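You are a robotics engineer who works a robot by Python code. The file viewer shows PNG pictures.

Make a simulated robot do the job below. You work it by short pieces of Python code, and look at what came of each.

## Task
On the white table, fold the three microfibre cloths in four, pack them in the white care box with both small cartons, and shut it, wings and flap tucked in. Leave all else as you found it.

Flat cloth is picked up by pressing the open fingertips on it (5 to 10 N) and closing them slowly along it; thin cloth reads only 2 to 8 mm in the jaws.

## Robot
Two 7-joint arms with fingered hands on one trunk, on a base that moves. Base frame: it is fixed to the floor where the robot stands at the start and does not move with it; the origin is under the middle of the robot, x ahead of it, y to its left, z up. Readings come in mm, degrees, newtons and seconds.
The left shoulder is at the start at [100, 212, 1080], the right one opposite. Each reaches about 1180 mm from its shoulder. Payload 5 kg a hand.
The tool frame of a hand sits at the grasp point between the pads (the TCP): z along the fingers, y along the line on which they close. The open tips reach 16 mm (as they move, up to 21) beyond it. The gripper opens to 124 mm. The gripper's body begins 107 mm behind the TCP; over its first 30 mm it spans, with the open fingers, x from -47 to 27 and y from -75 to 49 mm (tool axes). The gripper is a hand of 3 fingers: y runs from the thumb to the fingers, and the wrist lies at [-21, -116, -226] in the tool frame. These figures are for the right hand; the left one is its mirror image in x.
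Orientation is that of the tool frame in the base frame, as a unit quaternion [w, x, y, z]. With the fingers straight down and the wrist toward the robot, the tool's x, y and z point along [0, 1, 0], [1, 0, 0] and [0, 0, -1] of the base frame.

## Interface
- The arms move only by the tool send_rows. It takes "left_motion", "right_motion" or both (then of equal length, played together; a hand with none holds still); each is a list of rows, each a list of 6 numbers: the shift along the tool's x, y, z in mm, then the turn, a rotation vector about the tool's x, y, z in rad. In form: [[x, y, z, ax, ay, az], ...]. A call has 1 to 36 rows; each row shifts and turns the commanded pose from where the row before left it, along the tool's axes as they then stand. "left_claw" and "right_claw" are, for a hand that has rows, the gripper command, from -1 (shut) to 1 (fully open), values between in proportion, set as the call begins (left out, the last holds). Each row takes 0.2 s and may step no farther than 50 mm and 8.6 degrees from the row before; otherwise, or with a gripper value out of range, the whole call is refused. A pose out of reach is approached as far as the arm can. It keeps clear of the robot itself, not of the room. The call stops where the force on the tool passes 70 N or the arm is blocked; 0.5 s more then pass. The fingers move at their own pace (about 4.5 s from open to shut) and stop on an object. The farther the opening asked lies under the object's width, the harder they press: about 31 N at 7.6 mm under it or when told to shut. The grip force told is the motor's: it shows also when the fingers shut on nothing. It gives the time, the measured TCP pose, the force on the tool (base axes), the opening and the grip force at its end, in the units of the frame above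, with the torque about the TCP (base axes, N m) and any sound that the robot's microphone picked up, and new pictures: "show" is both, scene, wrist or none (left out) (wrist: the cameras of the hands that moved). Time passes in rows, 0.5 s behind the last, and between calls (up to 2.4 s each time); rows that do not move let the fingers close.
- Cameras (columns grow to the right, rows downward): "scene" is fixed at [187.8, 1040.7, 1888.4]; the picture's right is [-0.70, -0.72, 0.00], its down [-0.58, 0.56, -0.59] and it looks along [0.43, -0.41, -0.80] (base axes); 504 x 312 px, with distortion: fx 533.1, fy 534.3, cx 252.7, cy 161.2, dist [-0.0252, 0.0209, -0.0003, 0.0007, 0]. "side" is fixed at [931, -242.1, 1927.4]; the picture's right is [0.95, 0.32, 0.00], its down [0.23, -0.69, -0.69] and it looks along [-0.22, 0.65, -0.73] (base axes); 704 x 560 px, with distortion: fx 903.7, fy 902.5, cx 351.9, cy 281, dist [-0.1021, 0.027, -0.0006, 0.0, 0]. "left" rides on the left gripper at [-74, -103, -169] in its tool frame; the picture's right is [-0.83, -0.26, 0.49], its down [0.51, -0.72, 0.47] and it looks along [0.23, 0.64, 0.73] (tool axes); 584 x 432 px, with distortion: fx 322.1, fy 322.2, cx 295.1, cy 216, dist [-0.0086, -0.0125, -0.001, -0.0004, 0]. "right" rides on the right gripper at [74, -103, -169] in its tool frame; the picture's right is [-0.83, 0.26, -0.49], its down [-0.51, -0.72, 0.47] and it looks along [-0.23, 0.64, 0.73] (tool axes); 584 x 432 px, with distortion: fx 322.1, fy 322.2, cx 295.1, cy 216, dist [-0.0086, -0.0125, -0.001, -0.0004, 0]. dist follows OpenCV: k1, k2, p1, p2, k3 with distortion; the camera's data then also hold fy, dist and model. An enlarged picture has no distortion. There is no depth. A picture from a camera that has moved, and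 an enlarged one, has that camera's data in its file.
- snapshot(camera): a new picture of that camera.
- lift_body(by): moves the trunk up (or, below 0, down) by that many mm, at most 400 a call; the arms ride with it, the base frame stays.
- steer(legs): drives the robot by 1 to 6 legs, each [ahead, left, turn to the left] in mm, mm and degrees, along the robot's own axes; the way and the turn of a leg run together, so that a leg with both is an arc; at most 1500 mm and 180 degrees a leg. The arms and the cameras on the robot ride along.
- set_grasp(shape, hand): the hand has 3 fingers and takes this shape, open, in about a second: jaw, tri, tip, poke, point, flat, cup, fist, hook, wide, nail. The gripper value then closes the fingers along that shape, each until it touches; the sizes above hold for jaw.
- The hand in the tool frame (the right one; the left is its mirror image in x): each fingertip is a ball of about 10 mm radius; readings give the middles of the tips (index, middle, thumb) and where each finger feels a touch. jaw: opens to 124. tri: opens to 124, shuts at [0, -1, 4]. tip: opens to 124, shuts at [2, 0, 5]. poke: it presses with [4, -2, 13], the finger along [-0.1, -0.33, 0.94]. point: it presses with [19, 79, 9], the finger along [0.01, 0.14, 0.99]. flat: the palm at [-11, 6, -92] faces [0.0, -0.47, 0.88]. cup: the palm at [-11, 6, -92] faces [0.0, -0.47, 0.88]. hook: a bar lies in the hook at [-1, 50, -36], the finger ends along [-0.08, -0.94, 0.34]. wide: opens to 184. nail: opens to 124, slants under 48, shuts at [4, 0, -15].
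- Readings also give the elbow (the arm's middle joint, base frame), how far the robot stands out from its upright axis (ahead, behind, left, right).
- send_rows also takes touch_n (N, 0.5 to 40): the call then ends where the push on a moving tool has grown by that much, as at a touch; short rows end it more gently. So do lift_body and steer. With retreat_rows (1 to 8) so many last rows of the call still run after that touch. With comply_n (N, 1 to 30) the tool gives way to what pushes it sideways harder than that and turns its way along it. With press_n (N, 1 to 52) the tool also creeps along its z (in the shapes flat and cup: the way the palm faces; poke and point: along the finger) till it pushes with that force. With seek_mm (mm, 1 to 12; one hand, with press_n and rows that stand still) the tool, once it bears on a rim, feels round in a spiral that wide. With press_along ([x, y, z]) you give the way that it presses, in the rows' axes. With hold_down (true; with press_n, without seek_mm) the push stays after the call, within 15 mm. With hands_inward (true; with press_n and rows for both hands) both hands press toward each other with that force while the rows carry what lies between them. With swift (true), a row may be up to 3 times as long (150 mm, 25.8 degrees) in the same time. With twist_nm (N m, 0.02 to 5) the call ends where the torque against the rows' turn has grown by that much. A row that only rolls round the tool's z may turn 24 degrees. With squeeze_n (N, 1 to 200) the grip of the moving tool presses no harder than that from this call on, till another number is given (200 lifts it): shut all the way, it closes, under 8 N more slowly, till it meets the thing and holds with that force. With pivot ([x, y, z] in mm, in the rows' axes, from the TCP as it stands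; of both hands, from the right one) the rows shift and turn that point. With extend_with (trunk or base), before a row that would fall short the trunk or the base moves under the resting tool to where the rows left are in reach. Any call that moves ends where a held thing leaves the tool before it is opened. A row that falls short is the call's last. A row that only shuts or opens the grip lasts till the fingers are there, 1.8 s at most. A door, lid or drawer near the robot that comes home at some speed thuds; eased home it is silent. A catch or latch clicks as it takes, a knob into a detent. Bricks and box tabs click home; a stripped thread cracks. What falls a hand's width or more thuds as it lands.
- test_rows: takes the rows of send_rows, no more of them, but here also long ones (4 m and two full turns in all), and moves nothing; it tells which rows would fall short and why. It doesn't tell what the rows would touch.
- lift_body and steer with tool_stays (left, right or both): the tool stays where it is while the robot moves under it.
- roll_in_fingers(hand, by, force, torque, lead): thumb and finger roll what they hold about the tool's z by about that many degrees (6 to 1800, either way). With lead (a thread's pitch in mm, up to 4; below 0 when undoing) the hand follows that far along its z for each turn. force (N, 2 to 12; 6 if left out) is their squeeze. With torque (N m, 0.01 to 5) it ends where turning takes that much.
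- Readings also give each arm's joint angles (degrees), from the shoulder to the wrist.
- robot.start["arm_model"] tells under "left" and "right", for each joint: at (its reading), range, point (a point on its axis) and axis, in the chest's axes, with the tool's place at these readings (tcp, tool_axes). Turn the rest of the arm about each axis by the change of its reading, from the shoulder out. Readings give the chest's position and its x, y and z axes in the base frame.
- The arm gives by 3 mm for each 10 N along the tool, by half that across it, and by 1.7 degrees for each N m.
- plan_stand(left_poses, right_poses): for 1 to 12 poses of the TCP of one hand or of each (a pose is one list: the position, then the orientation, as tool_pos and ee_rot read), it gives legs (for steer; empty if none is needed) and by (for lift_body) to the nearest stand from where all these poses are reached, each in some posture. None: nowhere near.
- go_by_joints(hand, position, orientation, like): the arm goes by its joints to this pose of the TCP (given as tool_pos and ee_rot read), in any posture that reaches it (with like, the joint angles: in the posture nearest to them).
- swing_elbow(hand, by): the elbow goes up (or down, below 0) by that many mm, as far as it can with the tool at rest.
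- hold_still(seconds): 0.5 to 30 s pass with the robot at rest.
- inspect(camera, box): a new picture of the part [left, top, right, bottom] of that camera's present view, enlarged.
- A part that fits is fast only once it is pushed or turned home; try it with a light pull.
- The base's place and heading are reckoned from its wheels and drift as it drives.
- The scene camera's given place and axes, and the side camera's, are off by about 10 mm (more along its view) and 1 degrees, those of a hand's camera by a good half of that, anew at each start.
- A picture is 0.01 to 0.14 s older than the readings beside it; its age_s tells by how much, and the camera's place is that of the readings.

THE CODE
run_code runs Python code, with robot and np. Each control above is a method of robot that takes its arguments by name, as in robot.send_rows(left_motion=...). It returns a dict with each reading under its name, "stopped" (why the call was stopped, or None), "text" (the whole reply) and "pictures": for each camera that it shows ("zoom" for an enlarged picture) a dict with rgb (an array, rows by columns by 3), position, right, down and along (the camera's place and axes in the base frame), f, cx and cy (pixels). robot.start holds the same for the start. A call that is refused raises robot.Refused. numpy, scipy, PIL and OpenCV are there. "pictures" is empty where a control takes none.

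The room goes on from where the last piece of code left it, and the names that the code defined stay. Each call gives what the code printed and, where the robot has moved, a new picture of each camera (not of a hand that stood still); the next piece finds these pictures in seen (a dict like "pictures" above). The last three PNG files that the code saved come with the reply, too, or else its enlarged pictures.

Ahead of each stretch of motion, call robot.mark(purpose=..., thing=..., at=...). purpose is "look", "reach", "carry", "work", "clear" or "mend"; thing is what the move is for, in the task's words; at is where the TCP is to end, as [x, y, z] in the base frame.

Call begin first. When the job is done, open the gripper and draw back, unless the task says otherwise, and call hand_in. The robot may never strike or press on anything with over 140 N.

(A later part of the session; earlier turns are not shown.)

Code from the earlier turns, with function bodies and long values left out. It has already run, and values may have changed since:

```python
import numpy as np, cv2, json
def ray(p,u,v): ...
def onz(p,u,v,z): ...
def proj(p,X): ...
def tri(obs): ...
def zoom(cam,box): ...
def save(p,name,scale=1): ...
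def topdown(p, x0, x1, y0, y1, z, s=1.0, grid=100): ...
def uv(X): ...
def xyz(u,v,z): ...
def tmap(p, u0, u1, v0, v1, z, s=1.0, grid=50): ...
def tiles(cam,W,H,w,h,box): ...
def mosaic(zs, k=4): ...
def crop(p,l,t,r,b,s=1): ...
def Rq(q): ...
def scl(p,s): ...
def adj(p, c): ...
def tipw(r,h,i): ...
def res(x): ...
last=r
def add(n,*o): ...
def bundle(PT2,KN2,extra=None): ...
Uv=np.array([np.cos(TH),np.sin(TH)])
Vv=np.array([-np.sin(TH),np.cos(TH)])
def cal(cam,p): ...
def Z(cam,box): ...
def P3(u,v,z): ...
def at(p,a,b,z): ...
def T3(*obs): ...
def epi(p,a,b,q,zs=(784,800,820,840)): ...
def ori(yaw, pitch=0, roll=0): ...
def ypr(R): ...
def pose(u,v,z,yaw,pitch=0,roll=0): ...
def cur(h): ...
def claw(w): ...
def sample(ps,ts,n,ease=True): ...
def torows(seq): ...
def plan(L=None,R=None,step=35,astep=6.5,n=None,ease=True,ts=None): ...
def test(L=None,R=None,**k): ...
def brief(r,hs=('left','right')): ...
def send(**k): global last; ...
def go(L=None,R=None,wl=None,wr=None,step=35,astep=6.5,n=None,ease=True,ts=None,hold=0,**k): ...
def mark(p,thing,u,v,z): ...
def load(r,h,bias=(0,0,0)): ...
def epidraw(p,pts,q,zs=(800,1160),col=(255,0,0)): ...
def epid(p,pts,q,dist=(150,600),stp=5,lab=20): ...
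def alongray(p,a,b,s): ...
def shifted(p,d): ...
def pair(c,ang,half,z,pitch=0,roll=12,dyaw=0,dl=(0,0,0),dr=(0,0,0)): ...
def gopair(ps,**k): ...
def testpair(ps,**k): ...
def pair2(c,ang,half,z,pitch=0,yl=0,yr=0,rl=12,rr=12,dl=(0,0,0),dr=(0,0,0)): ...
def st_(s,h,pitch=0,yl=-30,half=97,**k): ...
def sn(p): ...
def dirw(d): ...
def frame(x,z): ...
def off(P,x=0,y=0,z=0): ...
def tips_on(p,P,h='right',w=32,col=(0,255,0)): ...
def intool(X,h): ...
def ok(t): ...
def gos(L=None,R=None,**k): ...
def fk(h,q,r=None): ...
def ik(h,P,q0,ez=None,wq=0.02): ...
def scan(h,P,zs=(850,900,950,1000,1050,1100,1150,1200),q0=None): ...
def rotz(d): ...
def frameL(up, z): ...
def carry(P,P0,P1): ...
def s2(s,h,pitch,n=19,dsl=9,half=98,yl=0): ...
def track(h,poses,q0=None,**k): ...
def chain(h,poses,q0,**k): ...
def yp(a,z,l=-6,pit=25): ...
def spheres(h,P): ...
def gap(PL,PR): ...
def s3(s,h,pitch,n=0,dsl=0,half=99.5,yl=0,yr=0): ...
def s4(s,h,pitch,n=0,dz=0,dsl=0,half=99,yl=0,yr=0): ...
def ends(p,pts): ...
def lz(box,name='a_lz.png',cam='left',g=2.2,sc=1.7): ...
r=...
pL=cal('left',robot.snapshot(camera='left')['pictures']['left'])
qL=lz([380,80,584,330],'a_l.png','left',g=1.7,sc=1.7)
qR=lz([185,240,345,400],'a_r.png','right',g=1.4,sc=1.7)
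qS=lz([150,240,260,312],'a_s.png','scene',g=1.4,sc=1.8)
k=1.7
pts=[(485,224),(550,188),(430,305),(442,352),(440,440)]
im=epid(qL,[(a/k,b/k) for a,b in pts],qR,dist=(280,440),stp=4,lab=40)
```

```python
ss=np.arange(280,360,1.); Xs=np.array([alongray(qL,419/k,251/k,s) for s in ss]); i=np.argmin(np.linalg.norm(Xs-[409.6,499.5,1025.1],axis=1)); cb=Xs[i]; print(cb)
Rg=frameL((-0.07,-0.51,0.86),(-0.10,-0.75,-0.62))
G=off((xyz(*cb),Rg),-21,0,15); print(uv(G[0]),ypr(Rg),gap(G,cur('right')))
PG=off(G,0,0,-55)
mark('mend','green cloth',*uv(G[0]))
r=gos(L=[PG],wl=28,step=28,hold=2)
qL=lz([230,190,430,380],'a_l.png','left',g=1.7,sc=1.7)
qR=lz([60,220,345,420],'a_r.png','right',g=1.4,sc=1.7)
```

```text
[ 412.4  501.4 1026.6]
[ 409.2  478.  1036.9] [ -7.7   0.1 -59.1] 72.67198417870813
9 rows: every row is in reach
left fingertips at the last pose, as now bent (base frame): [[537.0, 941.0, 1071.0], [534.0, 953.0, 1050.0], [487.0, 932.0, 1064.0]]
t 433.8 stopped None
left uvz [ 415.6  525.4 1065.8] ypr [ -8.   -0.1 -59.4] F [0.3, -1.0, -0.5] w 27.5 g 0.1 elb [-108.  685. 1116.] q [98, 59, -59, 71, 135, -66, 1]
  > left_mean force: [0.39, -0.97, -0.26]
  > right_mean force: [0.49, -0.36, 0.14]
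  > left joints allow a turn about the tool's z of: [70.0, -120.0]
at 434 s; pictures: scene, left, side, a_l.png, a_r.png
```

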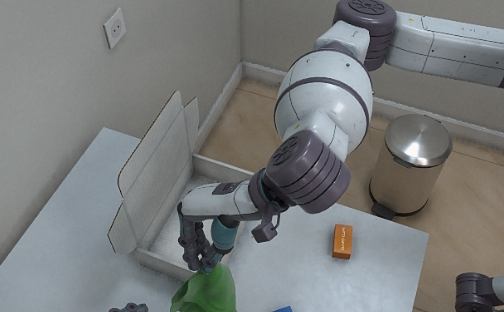

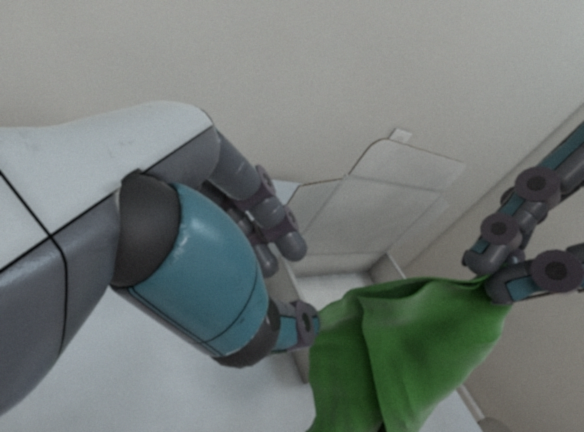

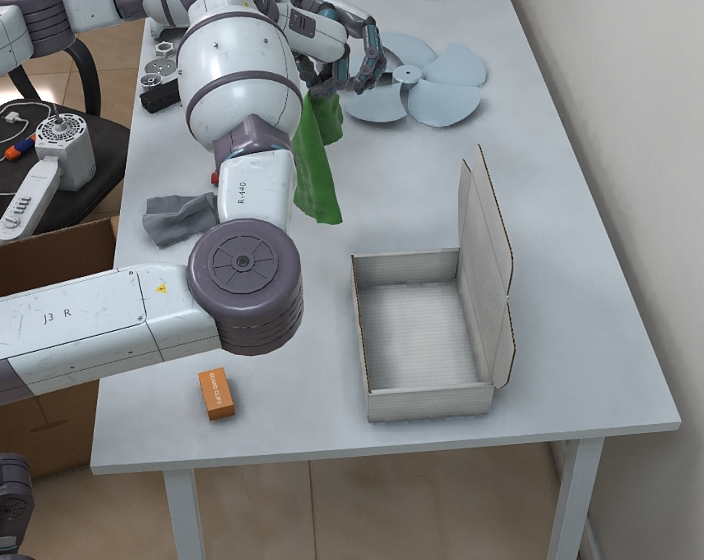

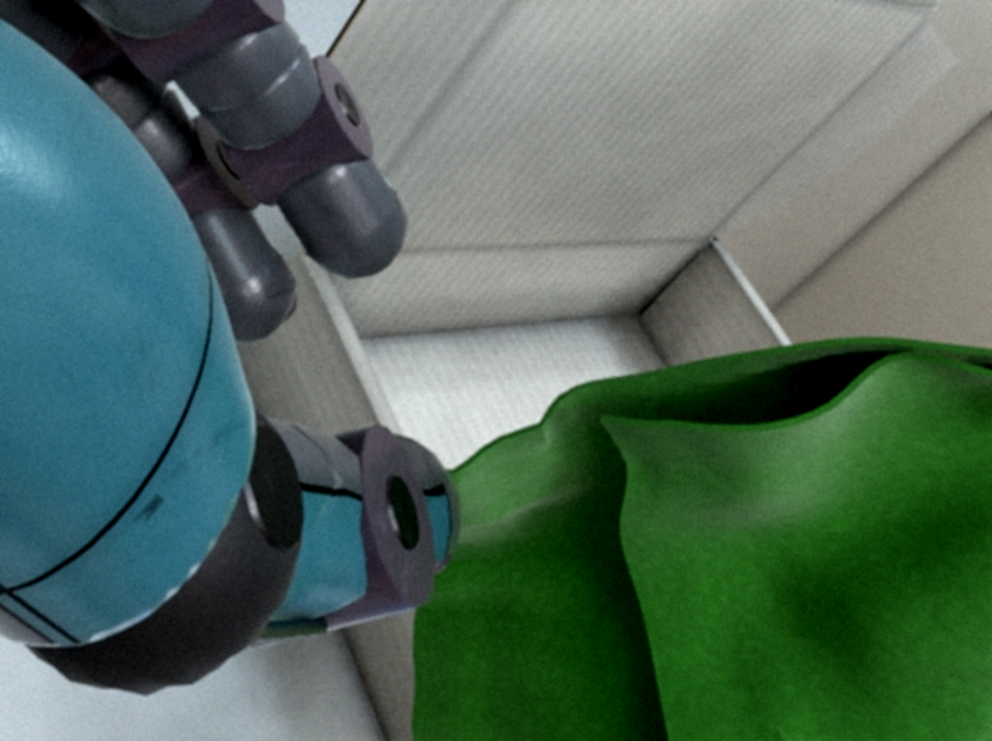

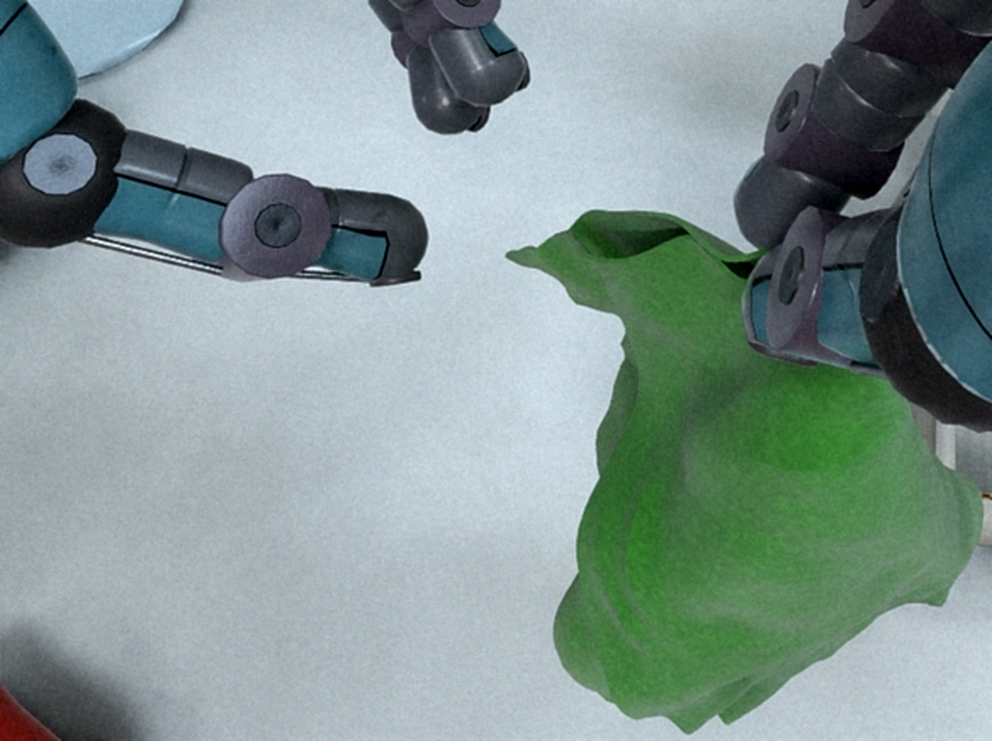

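```python
qL1=None
def inG(X,G): return (G[1].T@(xyz(*X)-G[0])).round(1)
print('a in G',inG((395.9,473.8,1072.5),G),'kink',inG((407,479,1060),G),'b',inG(cb,G))
im=tips_on(qR,cur('left'),'left',28); im=tips_on(dict(qR,rgb=im),G,'left',28,col=(255,0,0)); save(im,'a_r.png',1.7)
im=tips_on(qL,G,'left',28,col=(255,0,0))
x,y=proj(qL,xyz(*cb)[None])[0]; cv2.circle(im,(int(x),int(y)),4,(255,255,0),-1)
save(im,'a_l.png',1.7)
print('a',T3((qL,603/k,417/k),(qR,570/k,230/k)))
```

```text
a in G [-33.6 -12.6 -13.2] kink [-19.4  -2.3 -12.5] b [ 21.  -0. -15.]
a (array([ 397.7,  475.5, 1068.2]), [1.6, 1.6])
at 434 s; pictures: a_r.png, a_l.png
```

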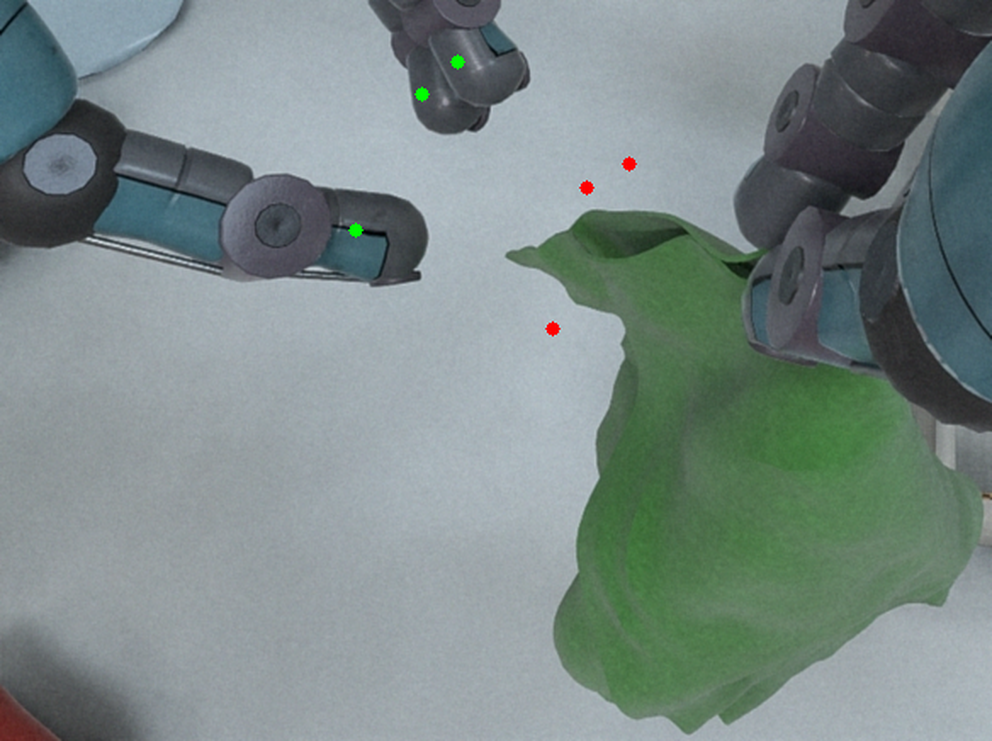

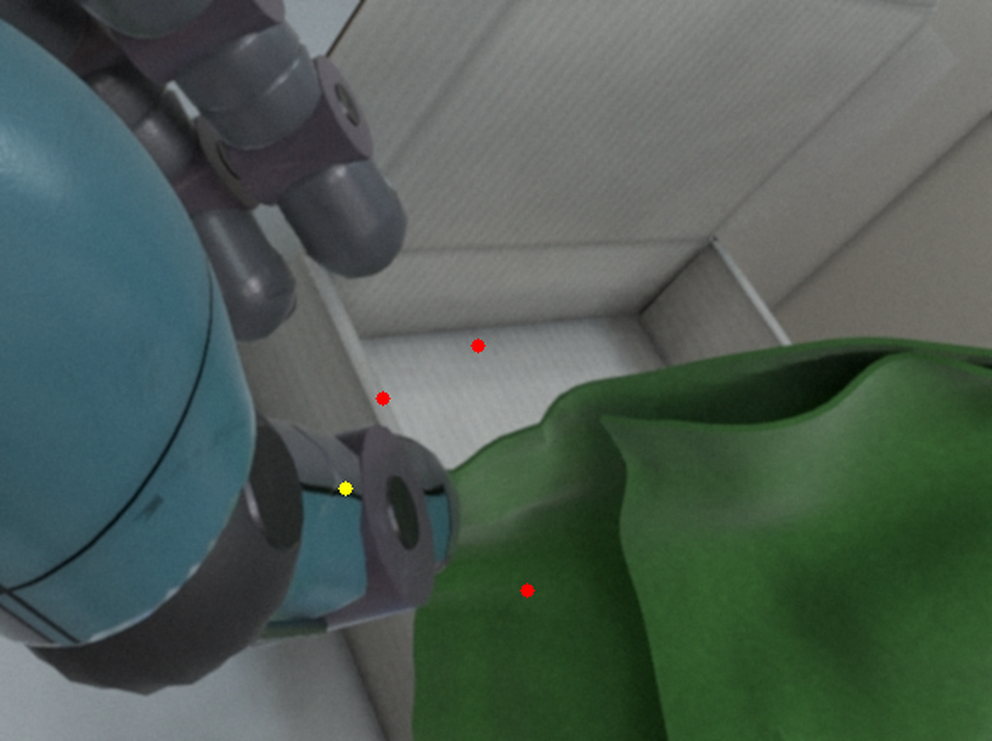

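```python
G=(G[0]+dirw((-3,4,1)) if np.linalg.norm(dirw((-3,4,1)))>2 else G[0]+np.r_[-3*Uv+4*Vv,1],G[1]); print(uv(G[0]))
r=gos(L=[G],step=14,hold=1)
qL=lz([230,190,430,380],'a_l.png','left',g=1.7,sc=1.7)
qR=lz([100,220,345,400],'a_r.png','right',g=1.4,sc=1.7)
```

```text
[ 406.2  482.  1037.9]
5 rows: every row is in reach
left fingertips at the last pose, as now bent (base frame): [[546.0, 898.0, 1043.0], [542.0, 910.0, 1022.0], [497.0, 889.0, 1036.0]]
t 435.8 stopped None
left uvz [ 405.7  481.4 1037.4] ypr [ -7.4   0.4 -59.1] F [0.2, -1.3, -0.7] w 27.5 g 0.0 elb [-125.  689. 1102.] q [93, 60, -58, 79, 134, -59, 2]
  > left joints allow a turn about the tool's z of: [90.0, -140.0]
at 436 s; pictures: scene, left, side, a_l.png, a_r.png
```

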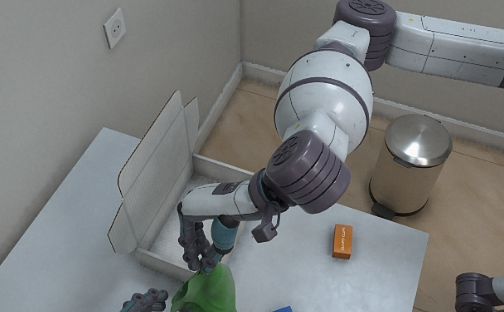

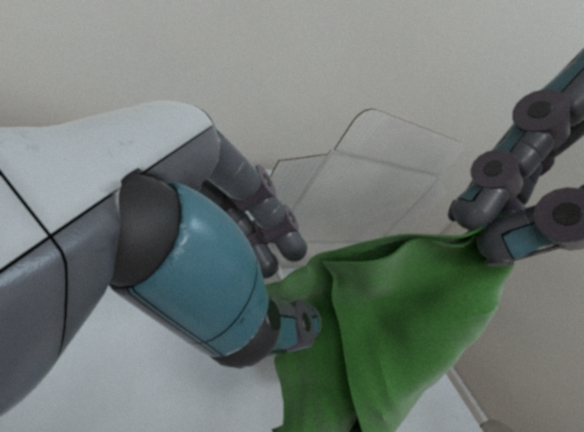

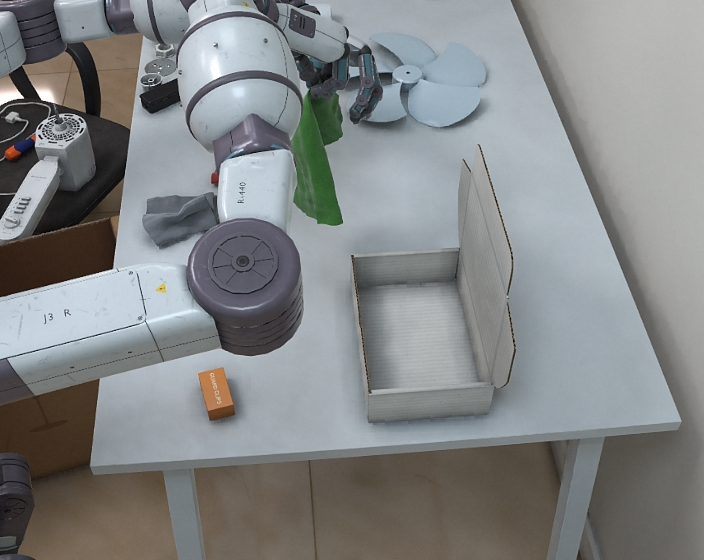

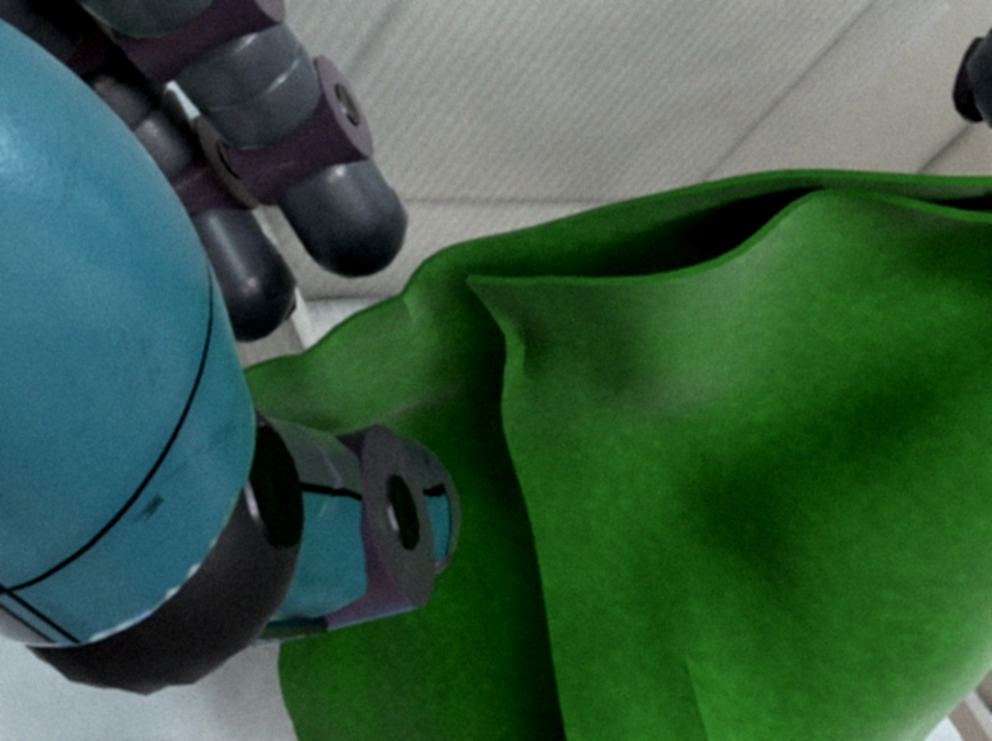

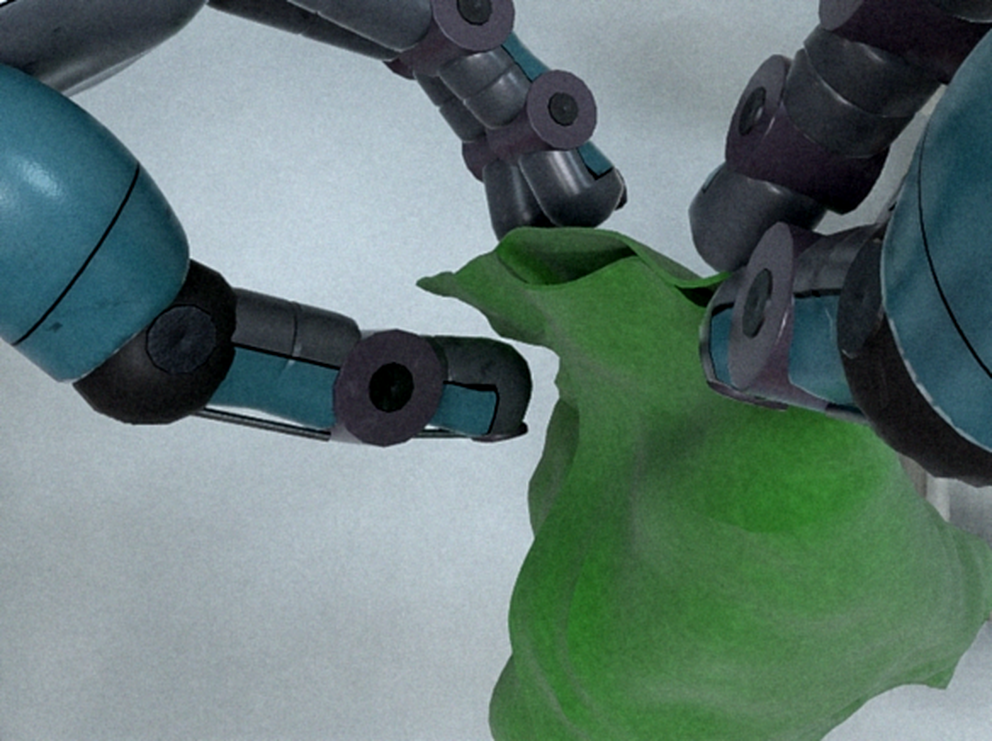

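```python
r=go(L=[cur('left')],wl=0,n=2,hold=6)
print(r['left_fingertips'])
Ls=[pose(385,495,1090,20,0,-45),pose(362,495,1137,50,0,-25)]
Rs=[pose(375,395,1115,-10,0,38),pose(392,405,1060,-10,0,58)]
rows,seqs=plan(Ls,Rs,step=28)
for a,b in zip(seqs['left'],seqs['right']): print(uv(a[0]).round(0),uv(b[0]).round(0),round(np.linalg.norm(a[0]-b[0])),round(gap(a,b)))
t=test(Ls,Rs,step=28)
qL=lz([230,190,430,380],'a_l.png','left',g=1.7,sc=1.7)
```

```text
t 439.0 stopped None
left uvz [ 405.9  481.6 1037.8] ypr [ -7.4   0.4 -59.1] F [0.2, -1.2, -0.2] w 0.0 g 31.4 elb [-125.  689. 1102.] q [93, 60, -58, 79, 134, -59, 2]
  > left_mean force: [0.25, -1.2, -0.39]
  > right_mean force: [0.45, -0.31, 0.01]
  > left joints allow a turn about the tool's z of: [90.0, -140.0]
[[-9.1, 4.1, 4.9], [17.4, 0.3, 4.3], [0.7, -8.7, 4.3]]
[ 406.  482. 1038.] [ 366.  419. 1138.] 125 73
[ 405.  482. 1040.] [ 366.  418. 1138.] 124 73
[ 403.  484. 1045.] [ 367.  414. 1137.] 121 71
[ 400.  487. 1054.] [ 368.  409. 1134.] 116 69
[ 395.  490. 1065.] [ 370.  403. 1129.] 111 67
[ 391.  492. 1075.] [ 372.  399. 1124.] 107 67
[ 387.  494. 1085.] [ 374.  396. 1119.] 105 67
[ 383.  496. 1094.] [ 376.  395. 1112.] 103 65
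[ 380.  497. 1103.] [ 378.  394. 1105.] 102 65
[ 376.  497. 1111.] [ 381.  395. 1097.] 104 66
[ 372.  497. 1119.] [ 384.  396. 1087.] 107 69
[ 368.  497. 1127.] [ 387.  399. 1077.] 111 73
[ 364.  496. 1133.] [ 390.  402. 1068.] 117 75
[ 363.  495. 1136.] [ 391.  404. 1062.] 121 77
[ 362.  495. 1137.] [ 392.  405. 1060.] 122 78
14 rows: every row is in reach
left fingertips at the last pose, as now bent (base frame): [[486.0, 895.0, 1136.0], [462.0, 898.0, 1126.0], [473.0, 885.0, 1133.0]]
right fingertips at the last pose, as now bent (base frame): [[543.0, 836.0, 1065.0], [540.0, 818.0, 1044.0], [529.0, 826.0, 1059.0]]
at 440 s; pictures: scene, left, side, a_l.png
```

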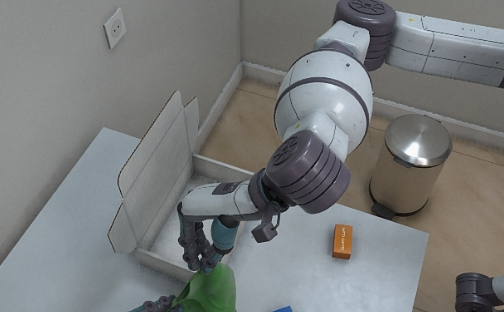

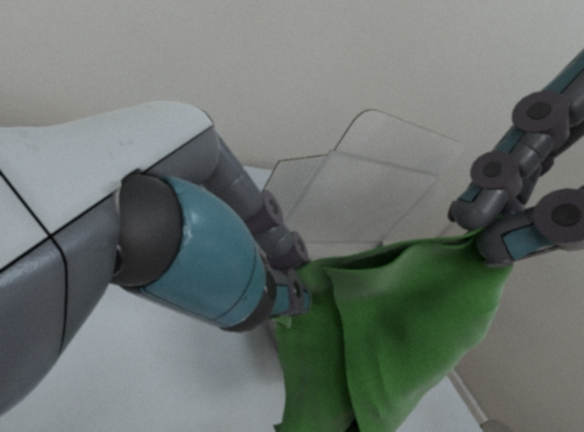

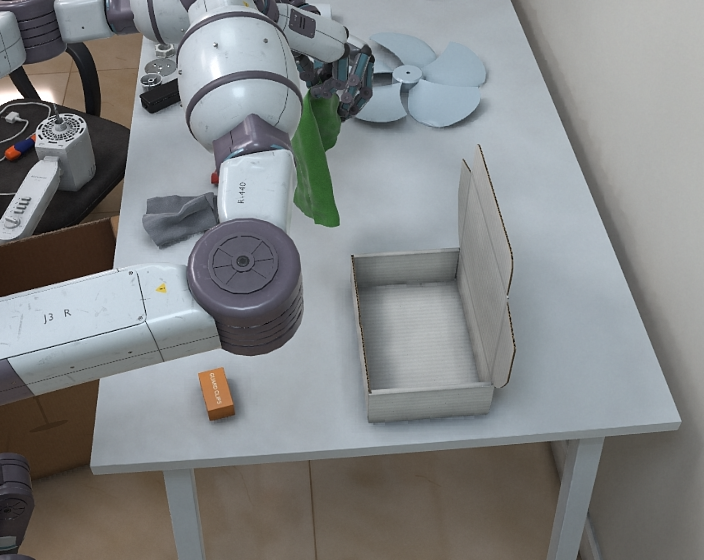

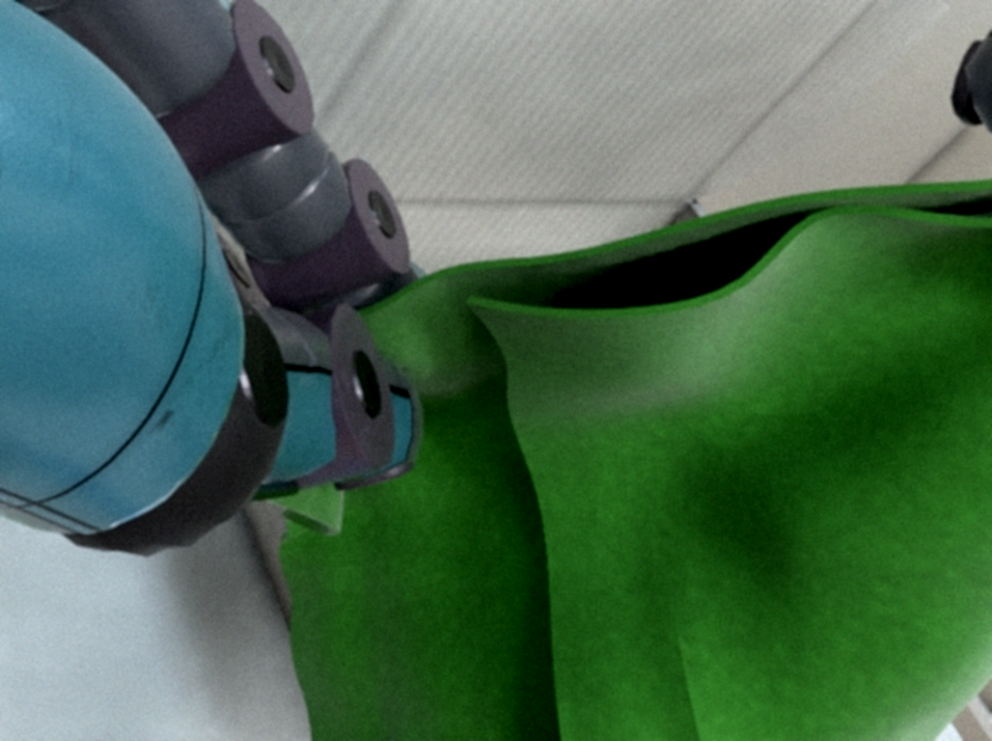

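```python
mark('mend','green cloth',362,495,1137)
r=go(Ls,Rs,step=28)
r=go(R=[off(cur('right'),0,0,-6)],wr=32,n=3,hold=3)
r=gos(R=[pose(380,362,1062,-10,0,62),pose(345,325,1020,-10,0,68)],step=28,hold=3)
print(r['left_fingertips'])
qR=cal('right',robot.snapshot(camera='right')['pictures']['right']); save(qR,'a_r.png',1.6)
qL=cal('left',robot.snapshot(camera='left')['pictures']['left']); save(qL,'a_l.png',1.6)
```

```text
t 444.1 stopped None
left uvz [ 363.5  493.2 1133. ] ypr [ 50.1   0.1 -24.5] F [4.9, -4.4, -9.8] w 0.0 g 31.0 elb [-155.  710. 1209.] q [118, 67, -72, 115, 60, -82, 94]
right uvz [ 390.6  407.2 1064.4] ypr [-9.7  0.4 58.4] F [-4.2, 3.9, 10.2] w 0.0 g 31.2 elb [ 251. -206. 1068.] q [102, 20, -75, 108, 20, -68, 132]
  > left joints allow a turn about the tool's z of: [240.0, -90.0]
  > right joints allow a turn about the tool's z of: [90.0, -360.0]
t 445.7 stopped None
right uvz [ 392.3  399.8 1063.1] ypr [-10.    0.3  57.7] F [0.5, 0.2, 1.1] w 33.3 g 0.0 elb [ 251. -211. 1068.] q [102, 20, -74, 109, 21, -68, 131]
  > left_mean force: [-0.05, -0.5, -0.28]
  > right_mean force: [0.46, 0.09, 1.04]
  > right joints allow a turn about the tool's z of: [90.0, -360.0]
5 rows: every row is in reach
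right fingertips at the last pose, as now bent (base frame): [[551.0, 746.0, 1026.0], [553.0, 737.0, 1003.0], [500.0, 728.0, 1019.0]]
t 448.0 stopped None
right uvz [ 344.8  325.2 1019.9] ypr [-10.    0.1  68.2] F [0.7, -0.1, 1.0] w 33.1 g 0.0 elb [ 203. -303.  997.] q [90, 31, -74, 122, 6, -62, 141]
  > left_mean force: [-0.09, -0.59, -0.49]
  > right_mean force: [0.5, -0.12, 1.05]
  > right joints allow a turn about the tool's z of: [90.0, -340.0]
[[-8.9, 5.4, 5.8], [17.4, 0.3, 4.3], [-0.3, -8.3, 3.2]]
at 450 s; pictures: scene, right, left, side, a_r.png, a_l.png
```

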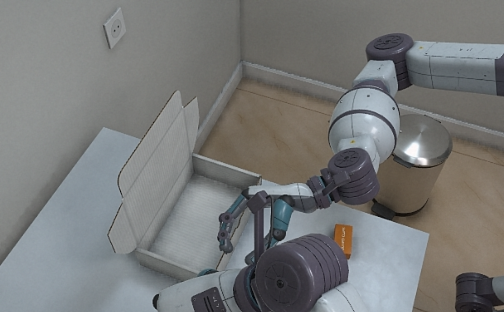

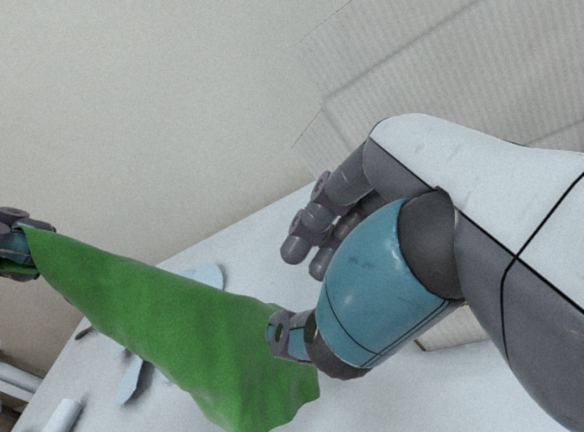

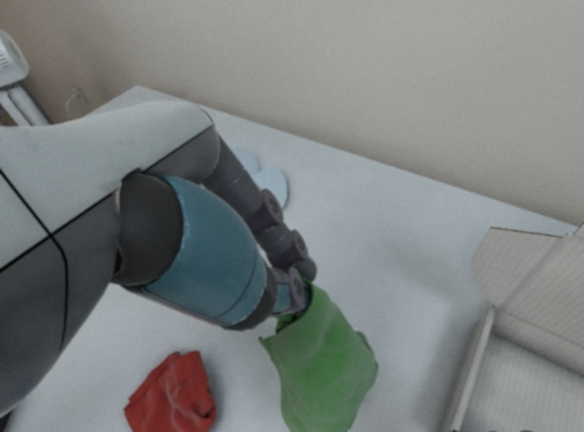

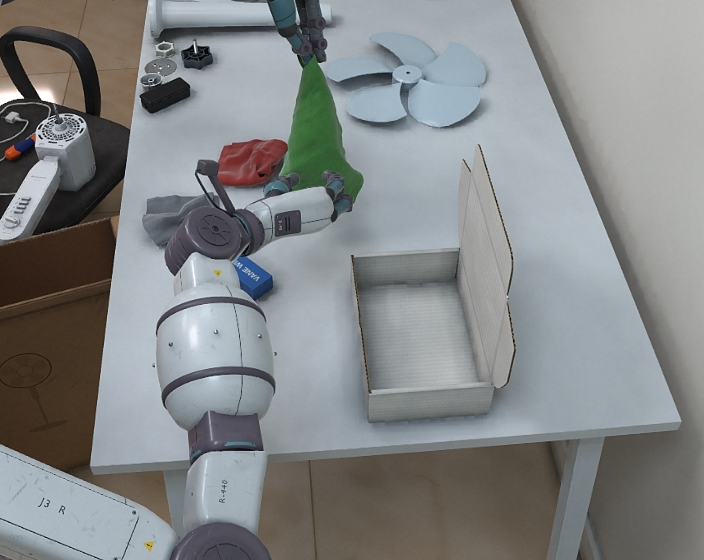

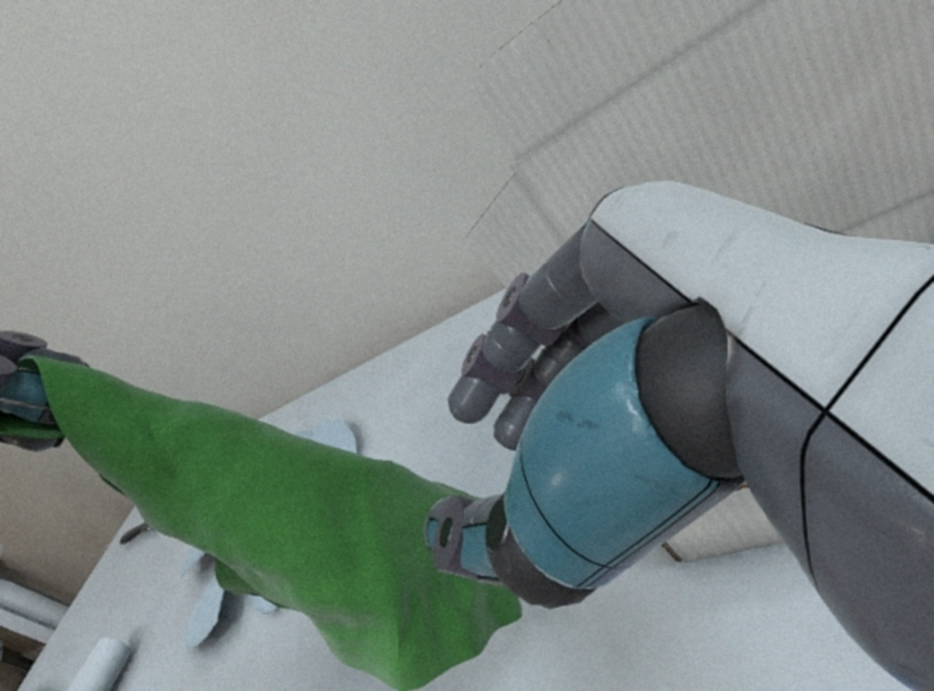

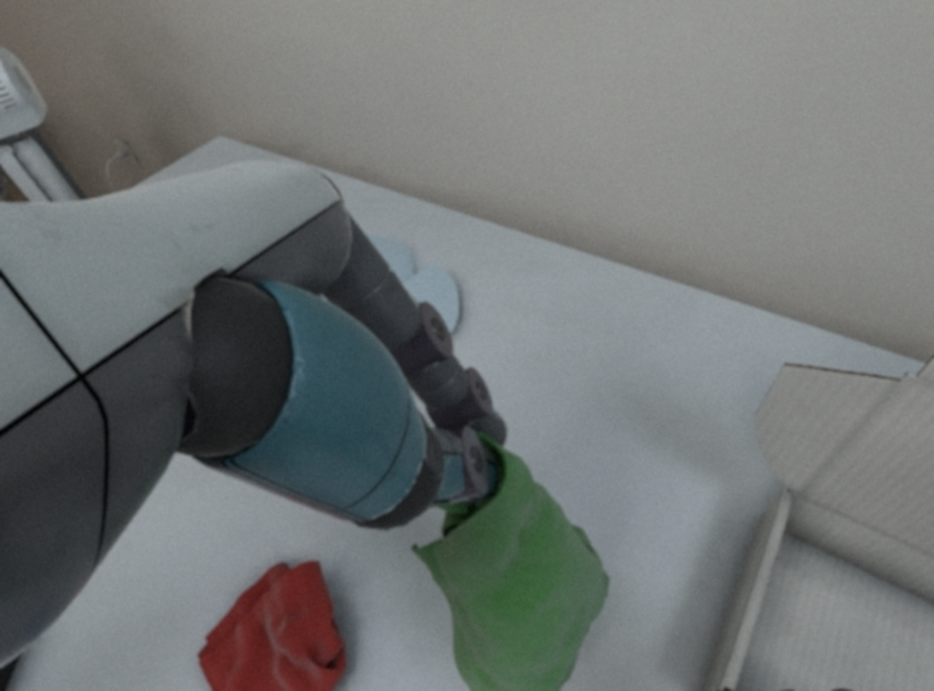

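```python
qL=lz([230,250,400,432],'a_l.png','left',g=1.7,sc=1.7)
qR=lz([0,200,330,432],'a_r.png','right',g=1.5,sc=1.7)
qS=lz([260,30,380,220],'a_s.png','side',g=1.4,sc=1.4)
```

```text
at 455 s; pictures: a_l.png, a_r.png, a_s.png
```

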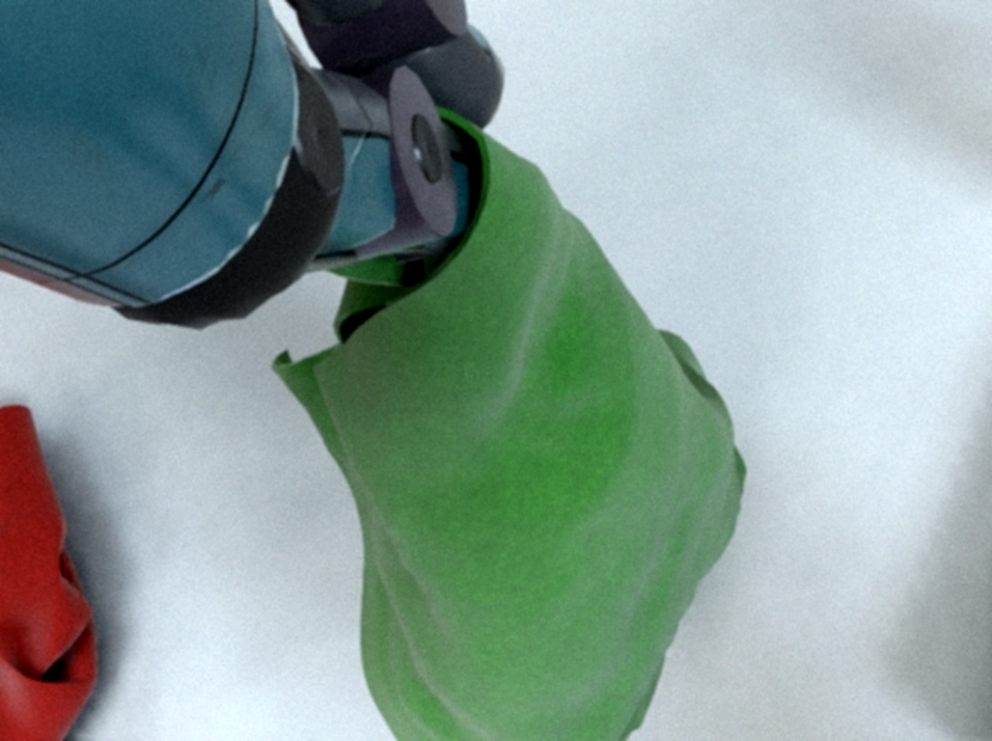

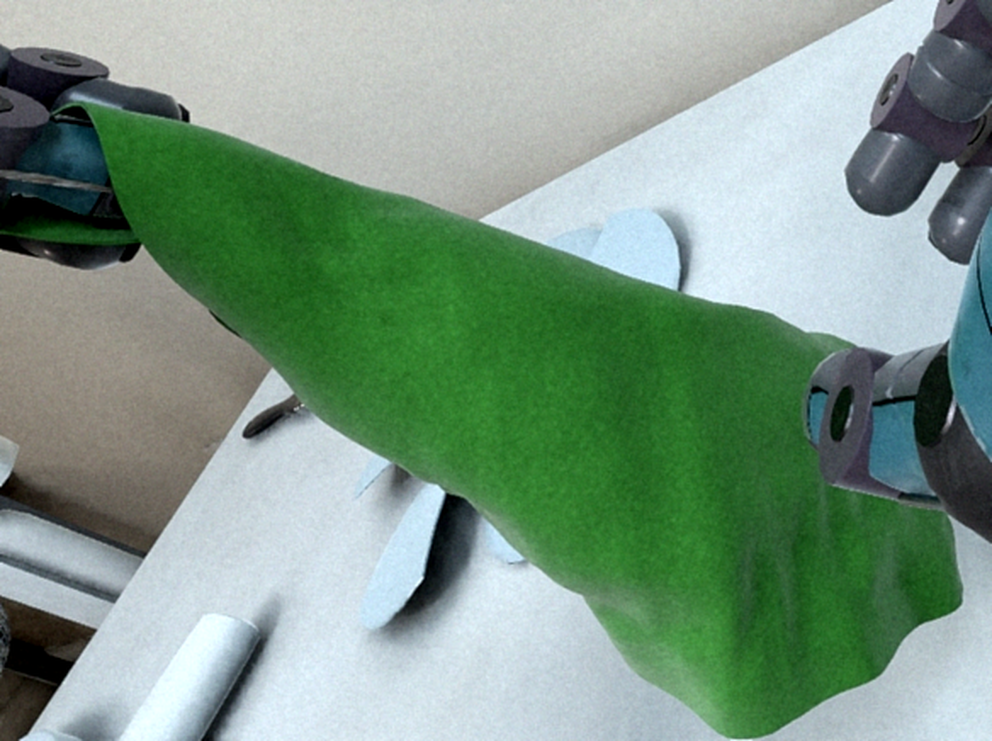

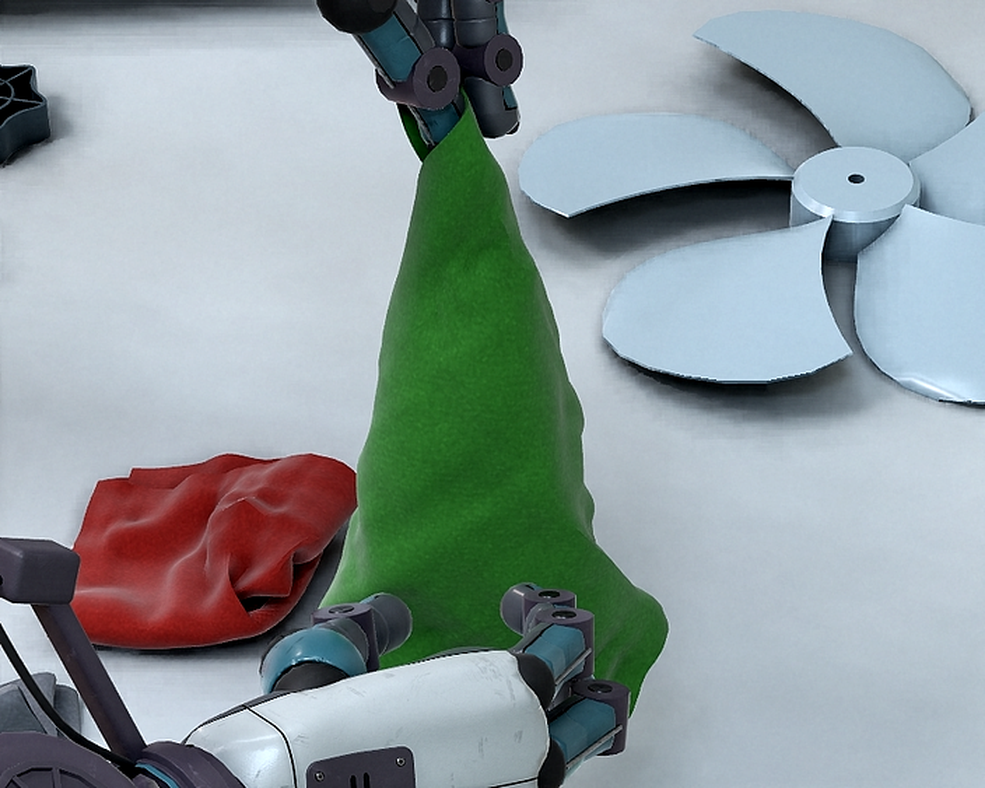

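```python
k=1.7
for s in (400,420,440,460): 
    X=alongray(qL,275/k,362/k,s); print(s,X,np.linalg.norm(X-uv(cur('left')[0])))
for P in (pose(362,495,1150,50,0,25),pose(362,495,1150,60,0,35),pose(362,510,1150,75,0,30),pose(362,495,1150,50,-20,30)):
    t=test([P],None); print(gap(P,cur('right')),uv(P[0]+P[1]@np.array([21,-116,-226.])))
    print(ik('left',P,np.array(last['left_joint angles'],float)))
```

```text
400 [361.3 558.1 947. ] 200.23677814939268
420 [364.6 565.  928.5] 219.953101245499
440 [367.9 571.9 910.1] 239.71642866390357
460 [371.2 578.8 891.6] 259.51602184689875
10 rows: every row is in reach
left fingertips at the last pose, as now bent (base frame): [[481.0, 897.0, 1141.0], [457.0, 898.0, 1153.0], [470.0, 886.0, 1146.0]]
167.9470370726459 [ 346.   357.  1363.7]
(array([ 137.6,   44.6,  -95.3,   97.2,   62.6, -115. ,   71.7]), np.float64(0.006792144482980276), array([  -5.9,  622.1, 1311.9]))
13 rows: every row is in reach
left fingertips at the last pose, as now bent (base frame): [[478.0, 898.0, 1140.0], [458.0, 895.0, 1157.0], [471.0, 886.0, 1147.0]]
165.10106933328728 [ 401.4  338.3 1347.2]
(array([ 148.9,   35.1, -116.4,   88.4,   75.8, -115. ,   76.8]), np.float64(0.010825315303685775), array([  22.2,  565. , 1388.8]))
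12 rows: every row is in reach
left fingertips at the last pose, as now bent (base frame): [[472.0, 913.0, 1140.0], [451.0, 905.0, 1155.0], [467.0, 899.0, 1146.0]]
185.70787609697243 [ 423.6  373.4 1356.2]
(array([ 151.3,   33.7, -121.8,   82.7,   84.6, -115. ,   88.2]), np.float64(0.012822377455778458), array([  21.9,  555.8, 1404.1]))
12 rows: every row is in reach
left fingertips at the last pose, as now bent (base frame): [[479.0, 894.0, 1139.0], [458.0, 900.0, 1155.0], [470.0, 886.0, 1149.0]]
172.52045506462593 [ 409.9  404.6 1383.5]
(array([ 140. ,   40.5,  -99.5,   82.9,   79.2, -115. ,   59.1]), np.float64(0.01070988836781363), array([  14.6,  599.1, 1331.2]))
at 457 s; pictures: scene, side
```

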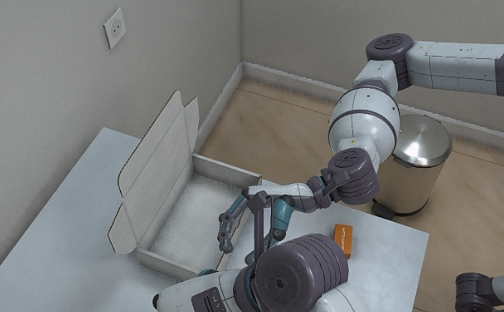

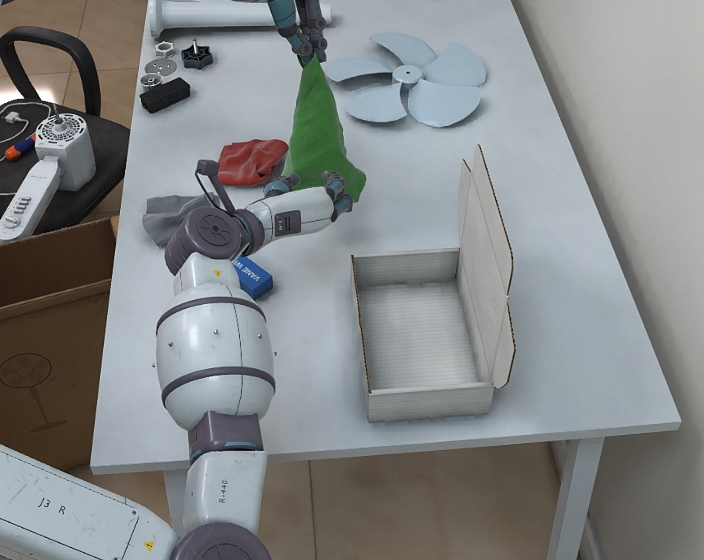

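```python
mark('mend','green cloth',362,500,1150)
r=gos(L=[pose(362,505,1150,58,0,30)],astep=4.5,hold=6)
qR=cal('right',robot.snapshot(camera='right')['pictures']['right']); save(qR,'a_r.png',1.6)
qS=lz([240,30,400,240],'a_s.png','side',g=1.4,sc=1.4)
```

```text
17 rows: every row is in reach
left fingertips at the last pose, as now bent (base frame): [[475.0, 907.0, 1140.0], [453.0, 905.0, 1155.0], [467.0, 895.0, 1146.0]]
t 461.9 stopped None
left uvz [ 361.5  505.1 1150.1] ypr [58.1 -0.1 30.1] F [-0.3, 1.1, 0.0] w 0.0 g 30.9 elb [   4.  590. 1372.] q [147, 39, -112, 91, 72, -113, 77]
  > left_mean force: [-0.37, 1.05, 0.0]
  > right_mean force: [0.73, 0.08, 1.08]
  > left joints allow a turn about the tool's z of: [150.0, -50.0]
at 463 s; pictures: scene, left, side, a_r.png, a_s.png
```

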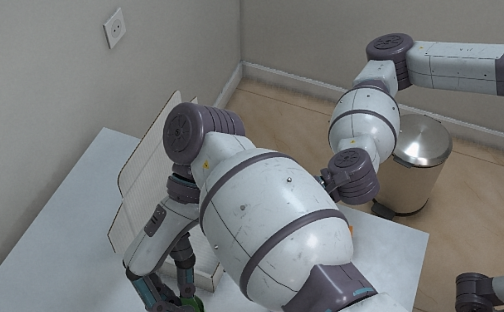

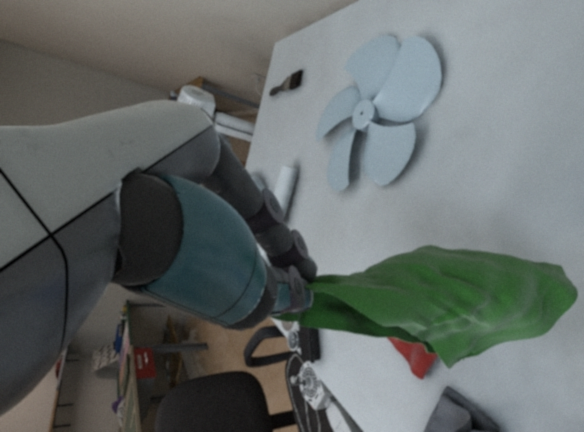

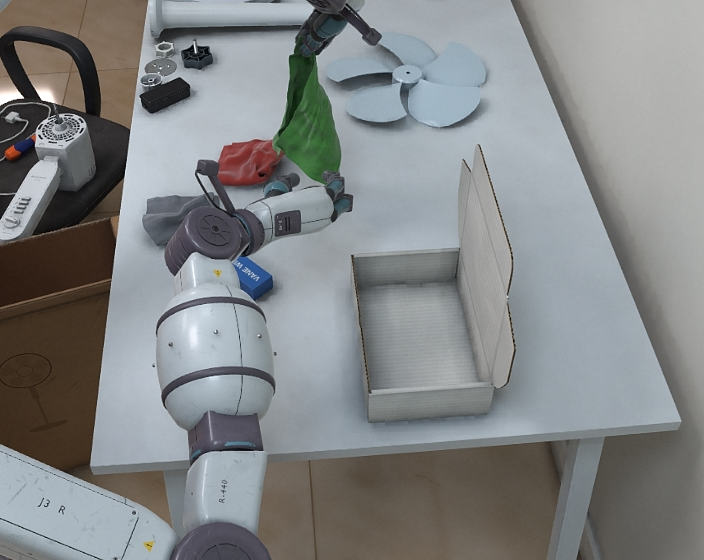

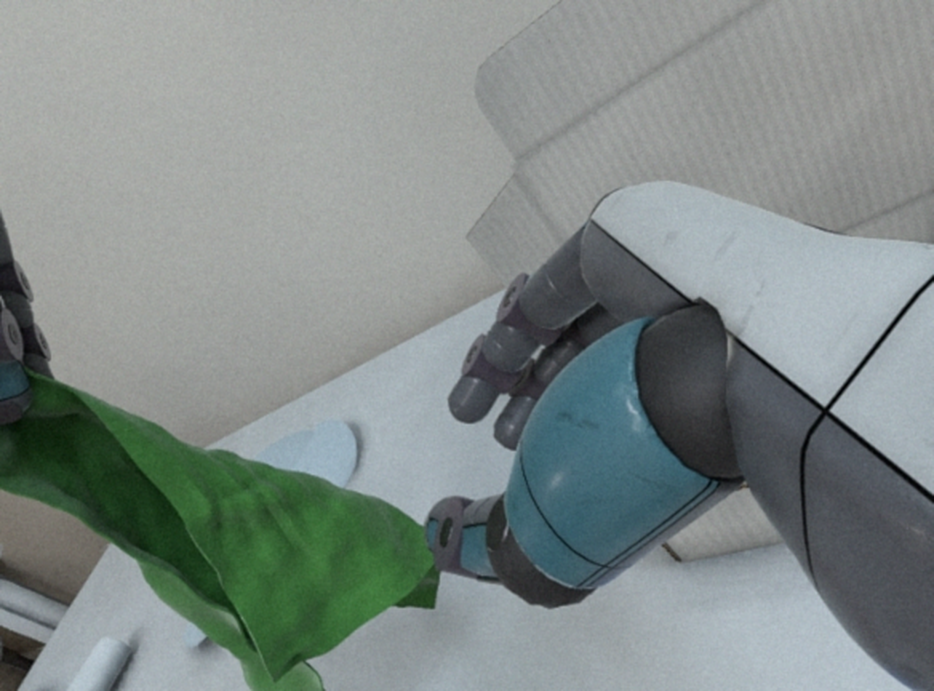

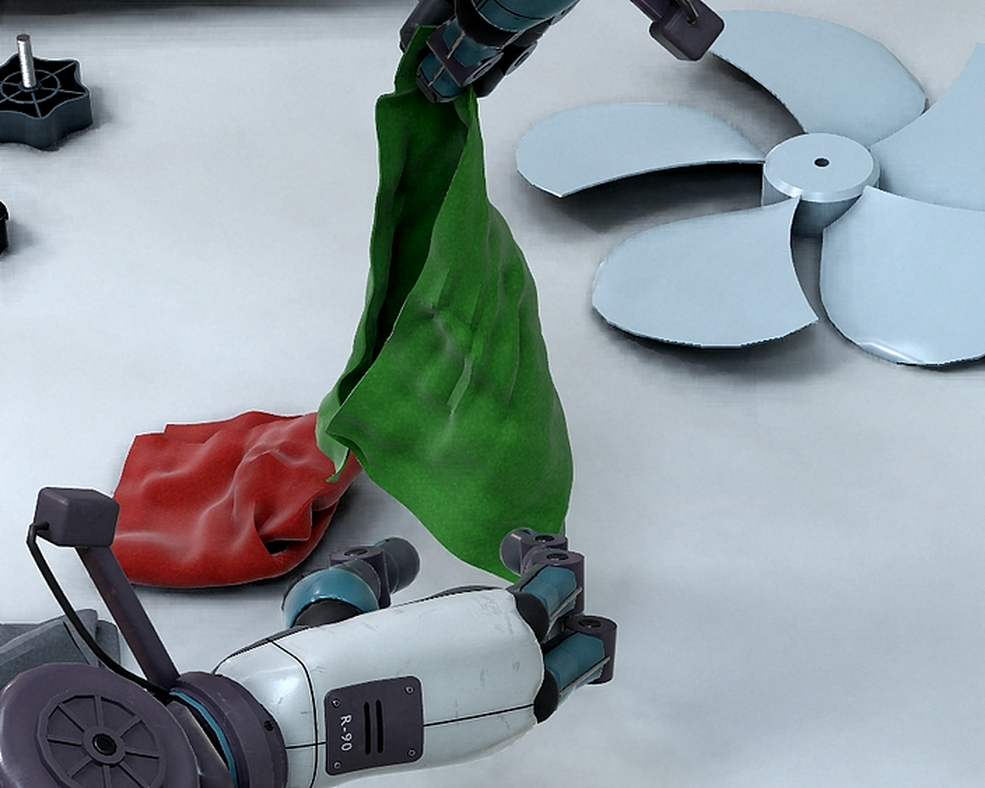

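```python
qL=lz([340,230,560,400],'a_l.png','left',g=1.7,sc=1.7)
qR=lz([60,260,290,432],'a_r.png','right',g=1.5,sc=1.7)
qS=lz([250,80,360,190],'a_s.png','side',g=1.4,sc=1.4)
```

```text
at 463 s; pictures: a_l.png, a_r.png, a_s.png
```

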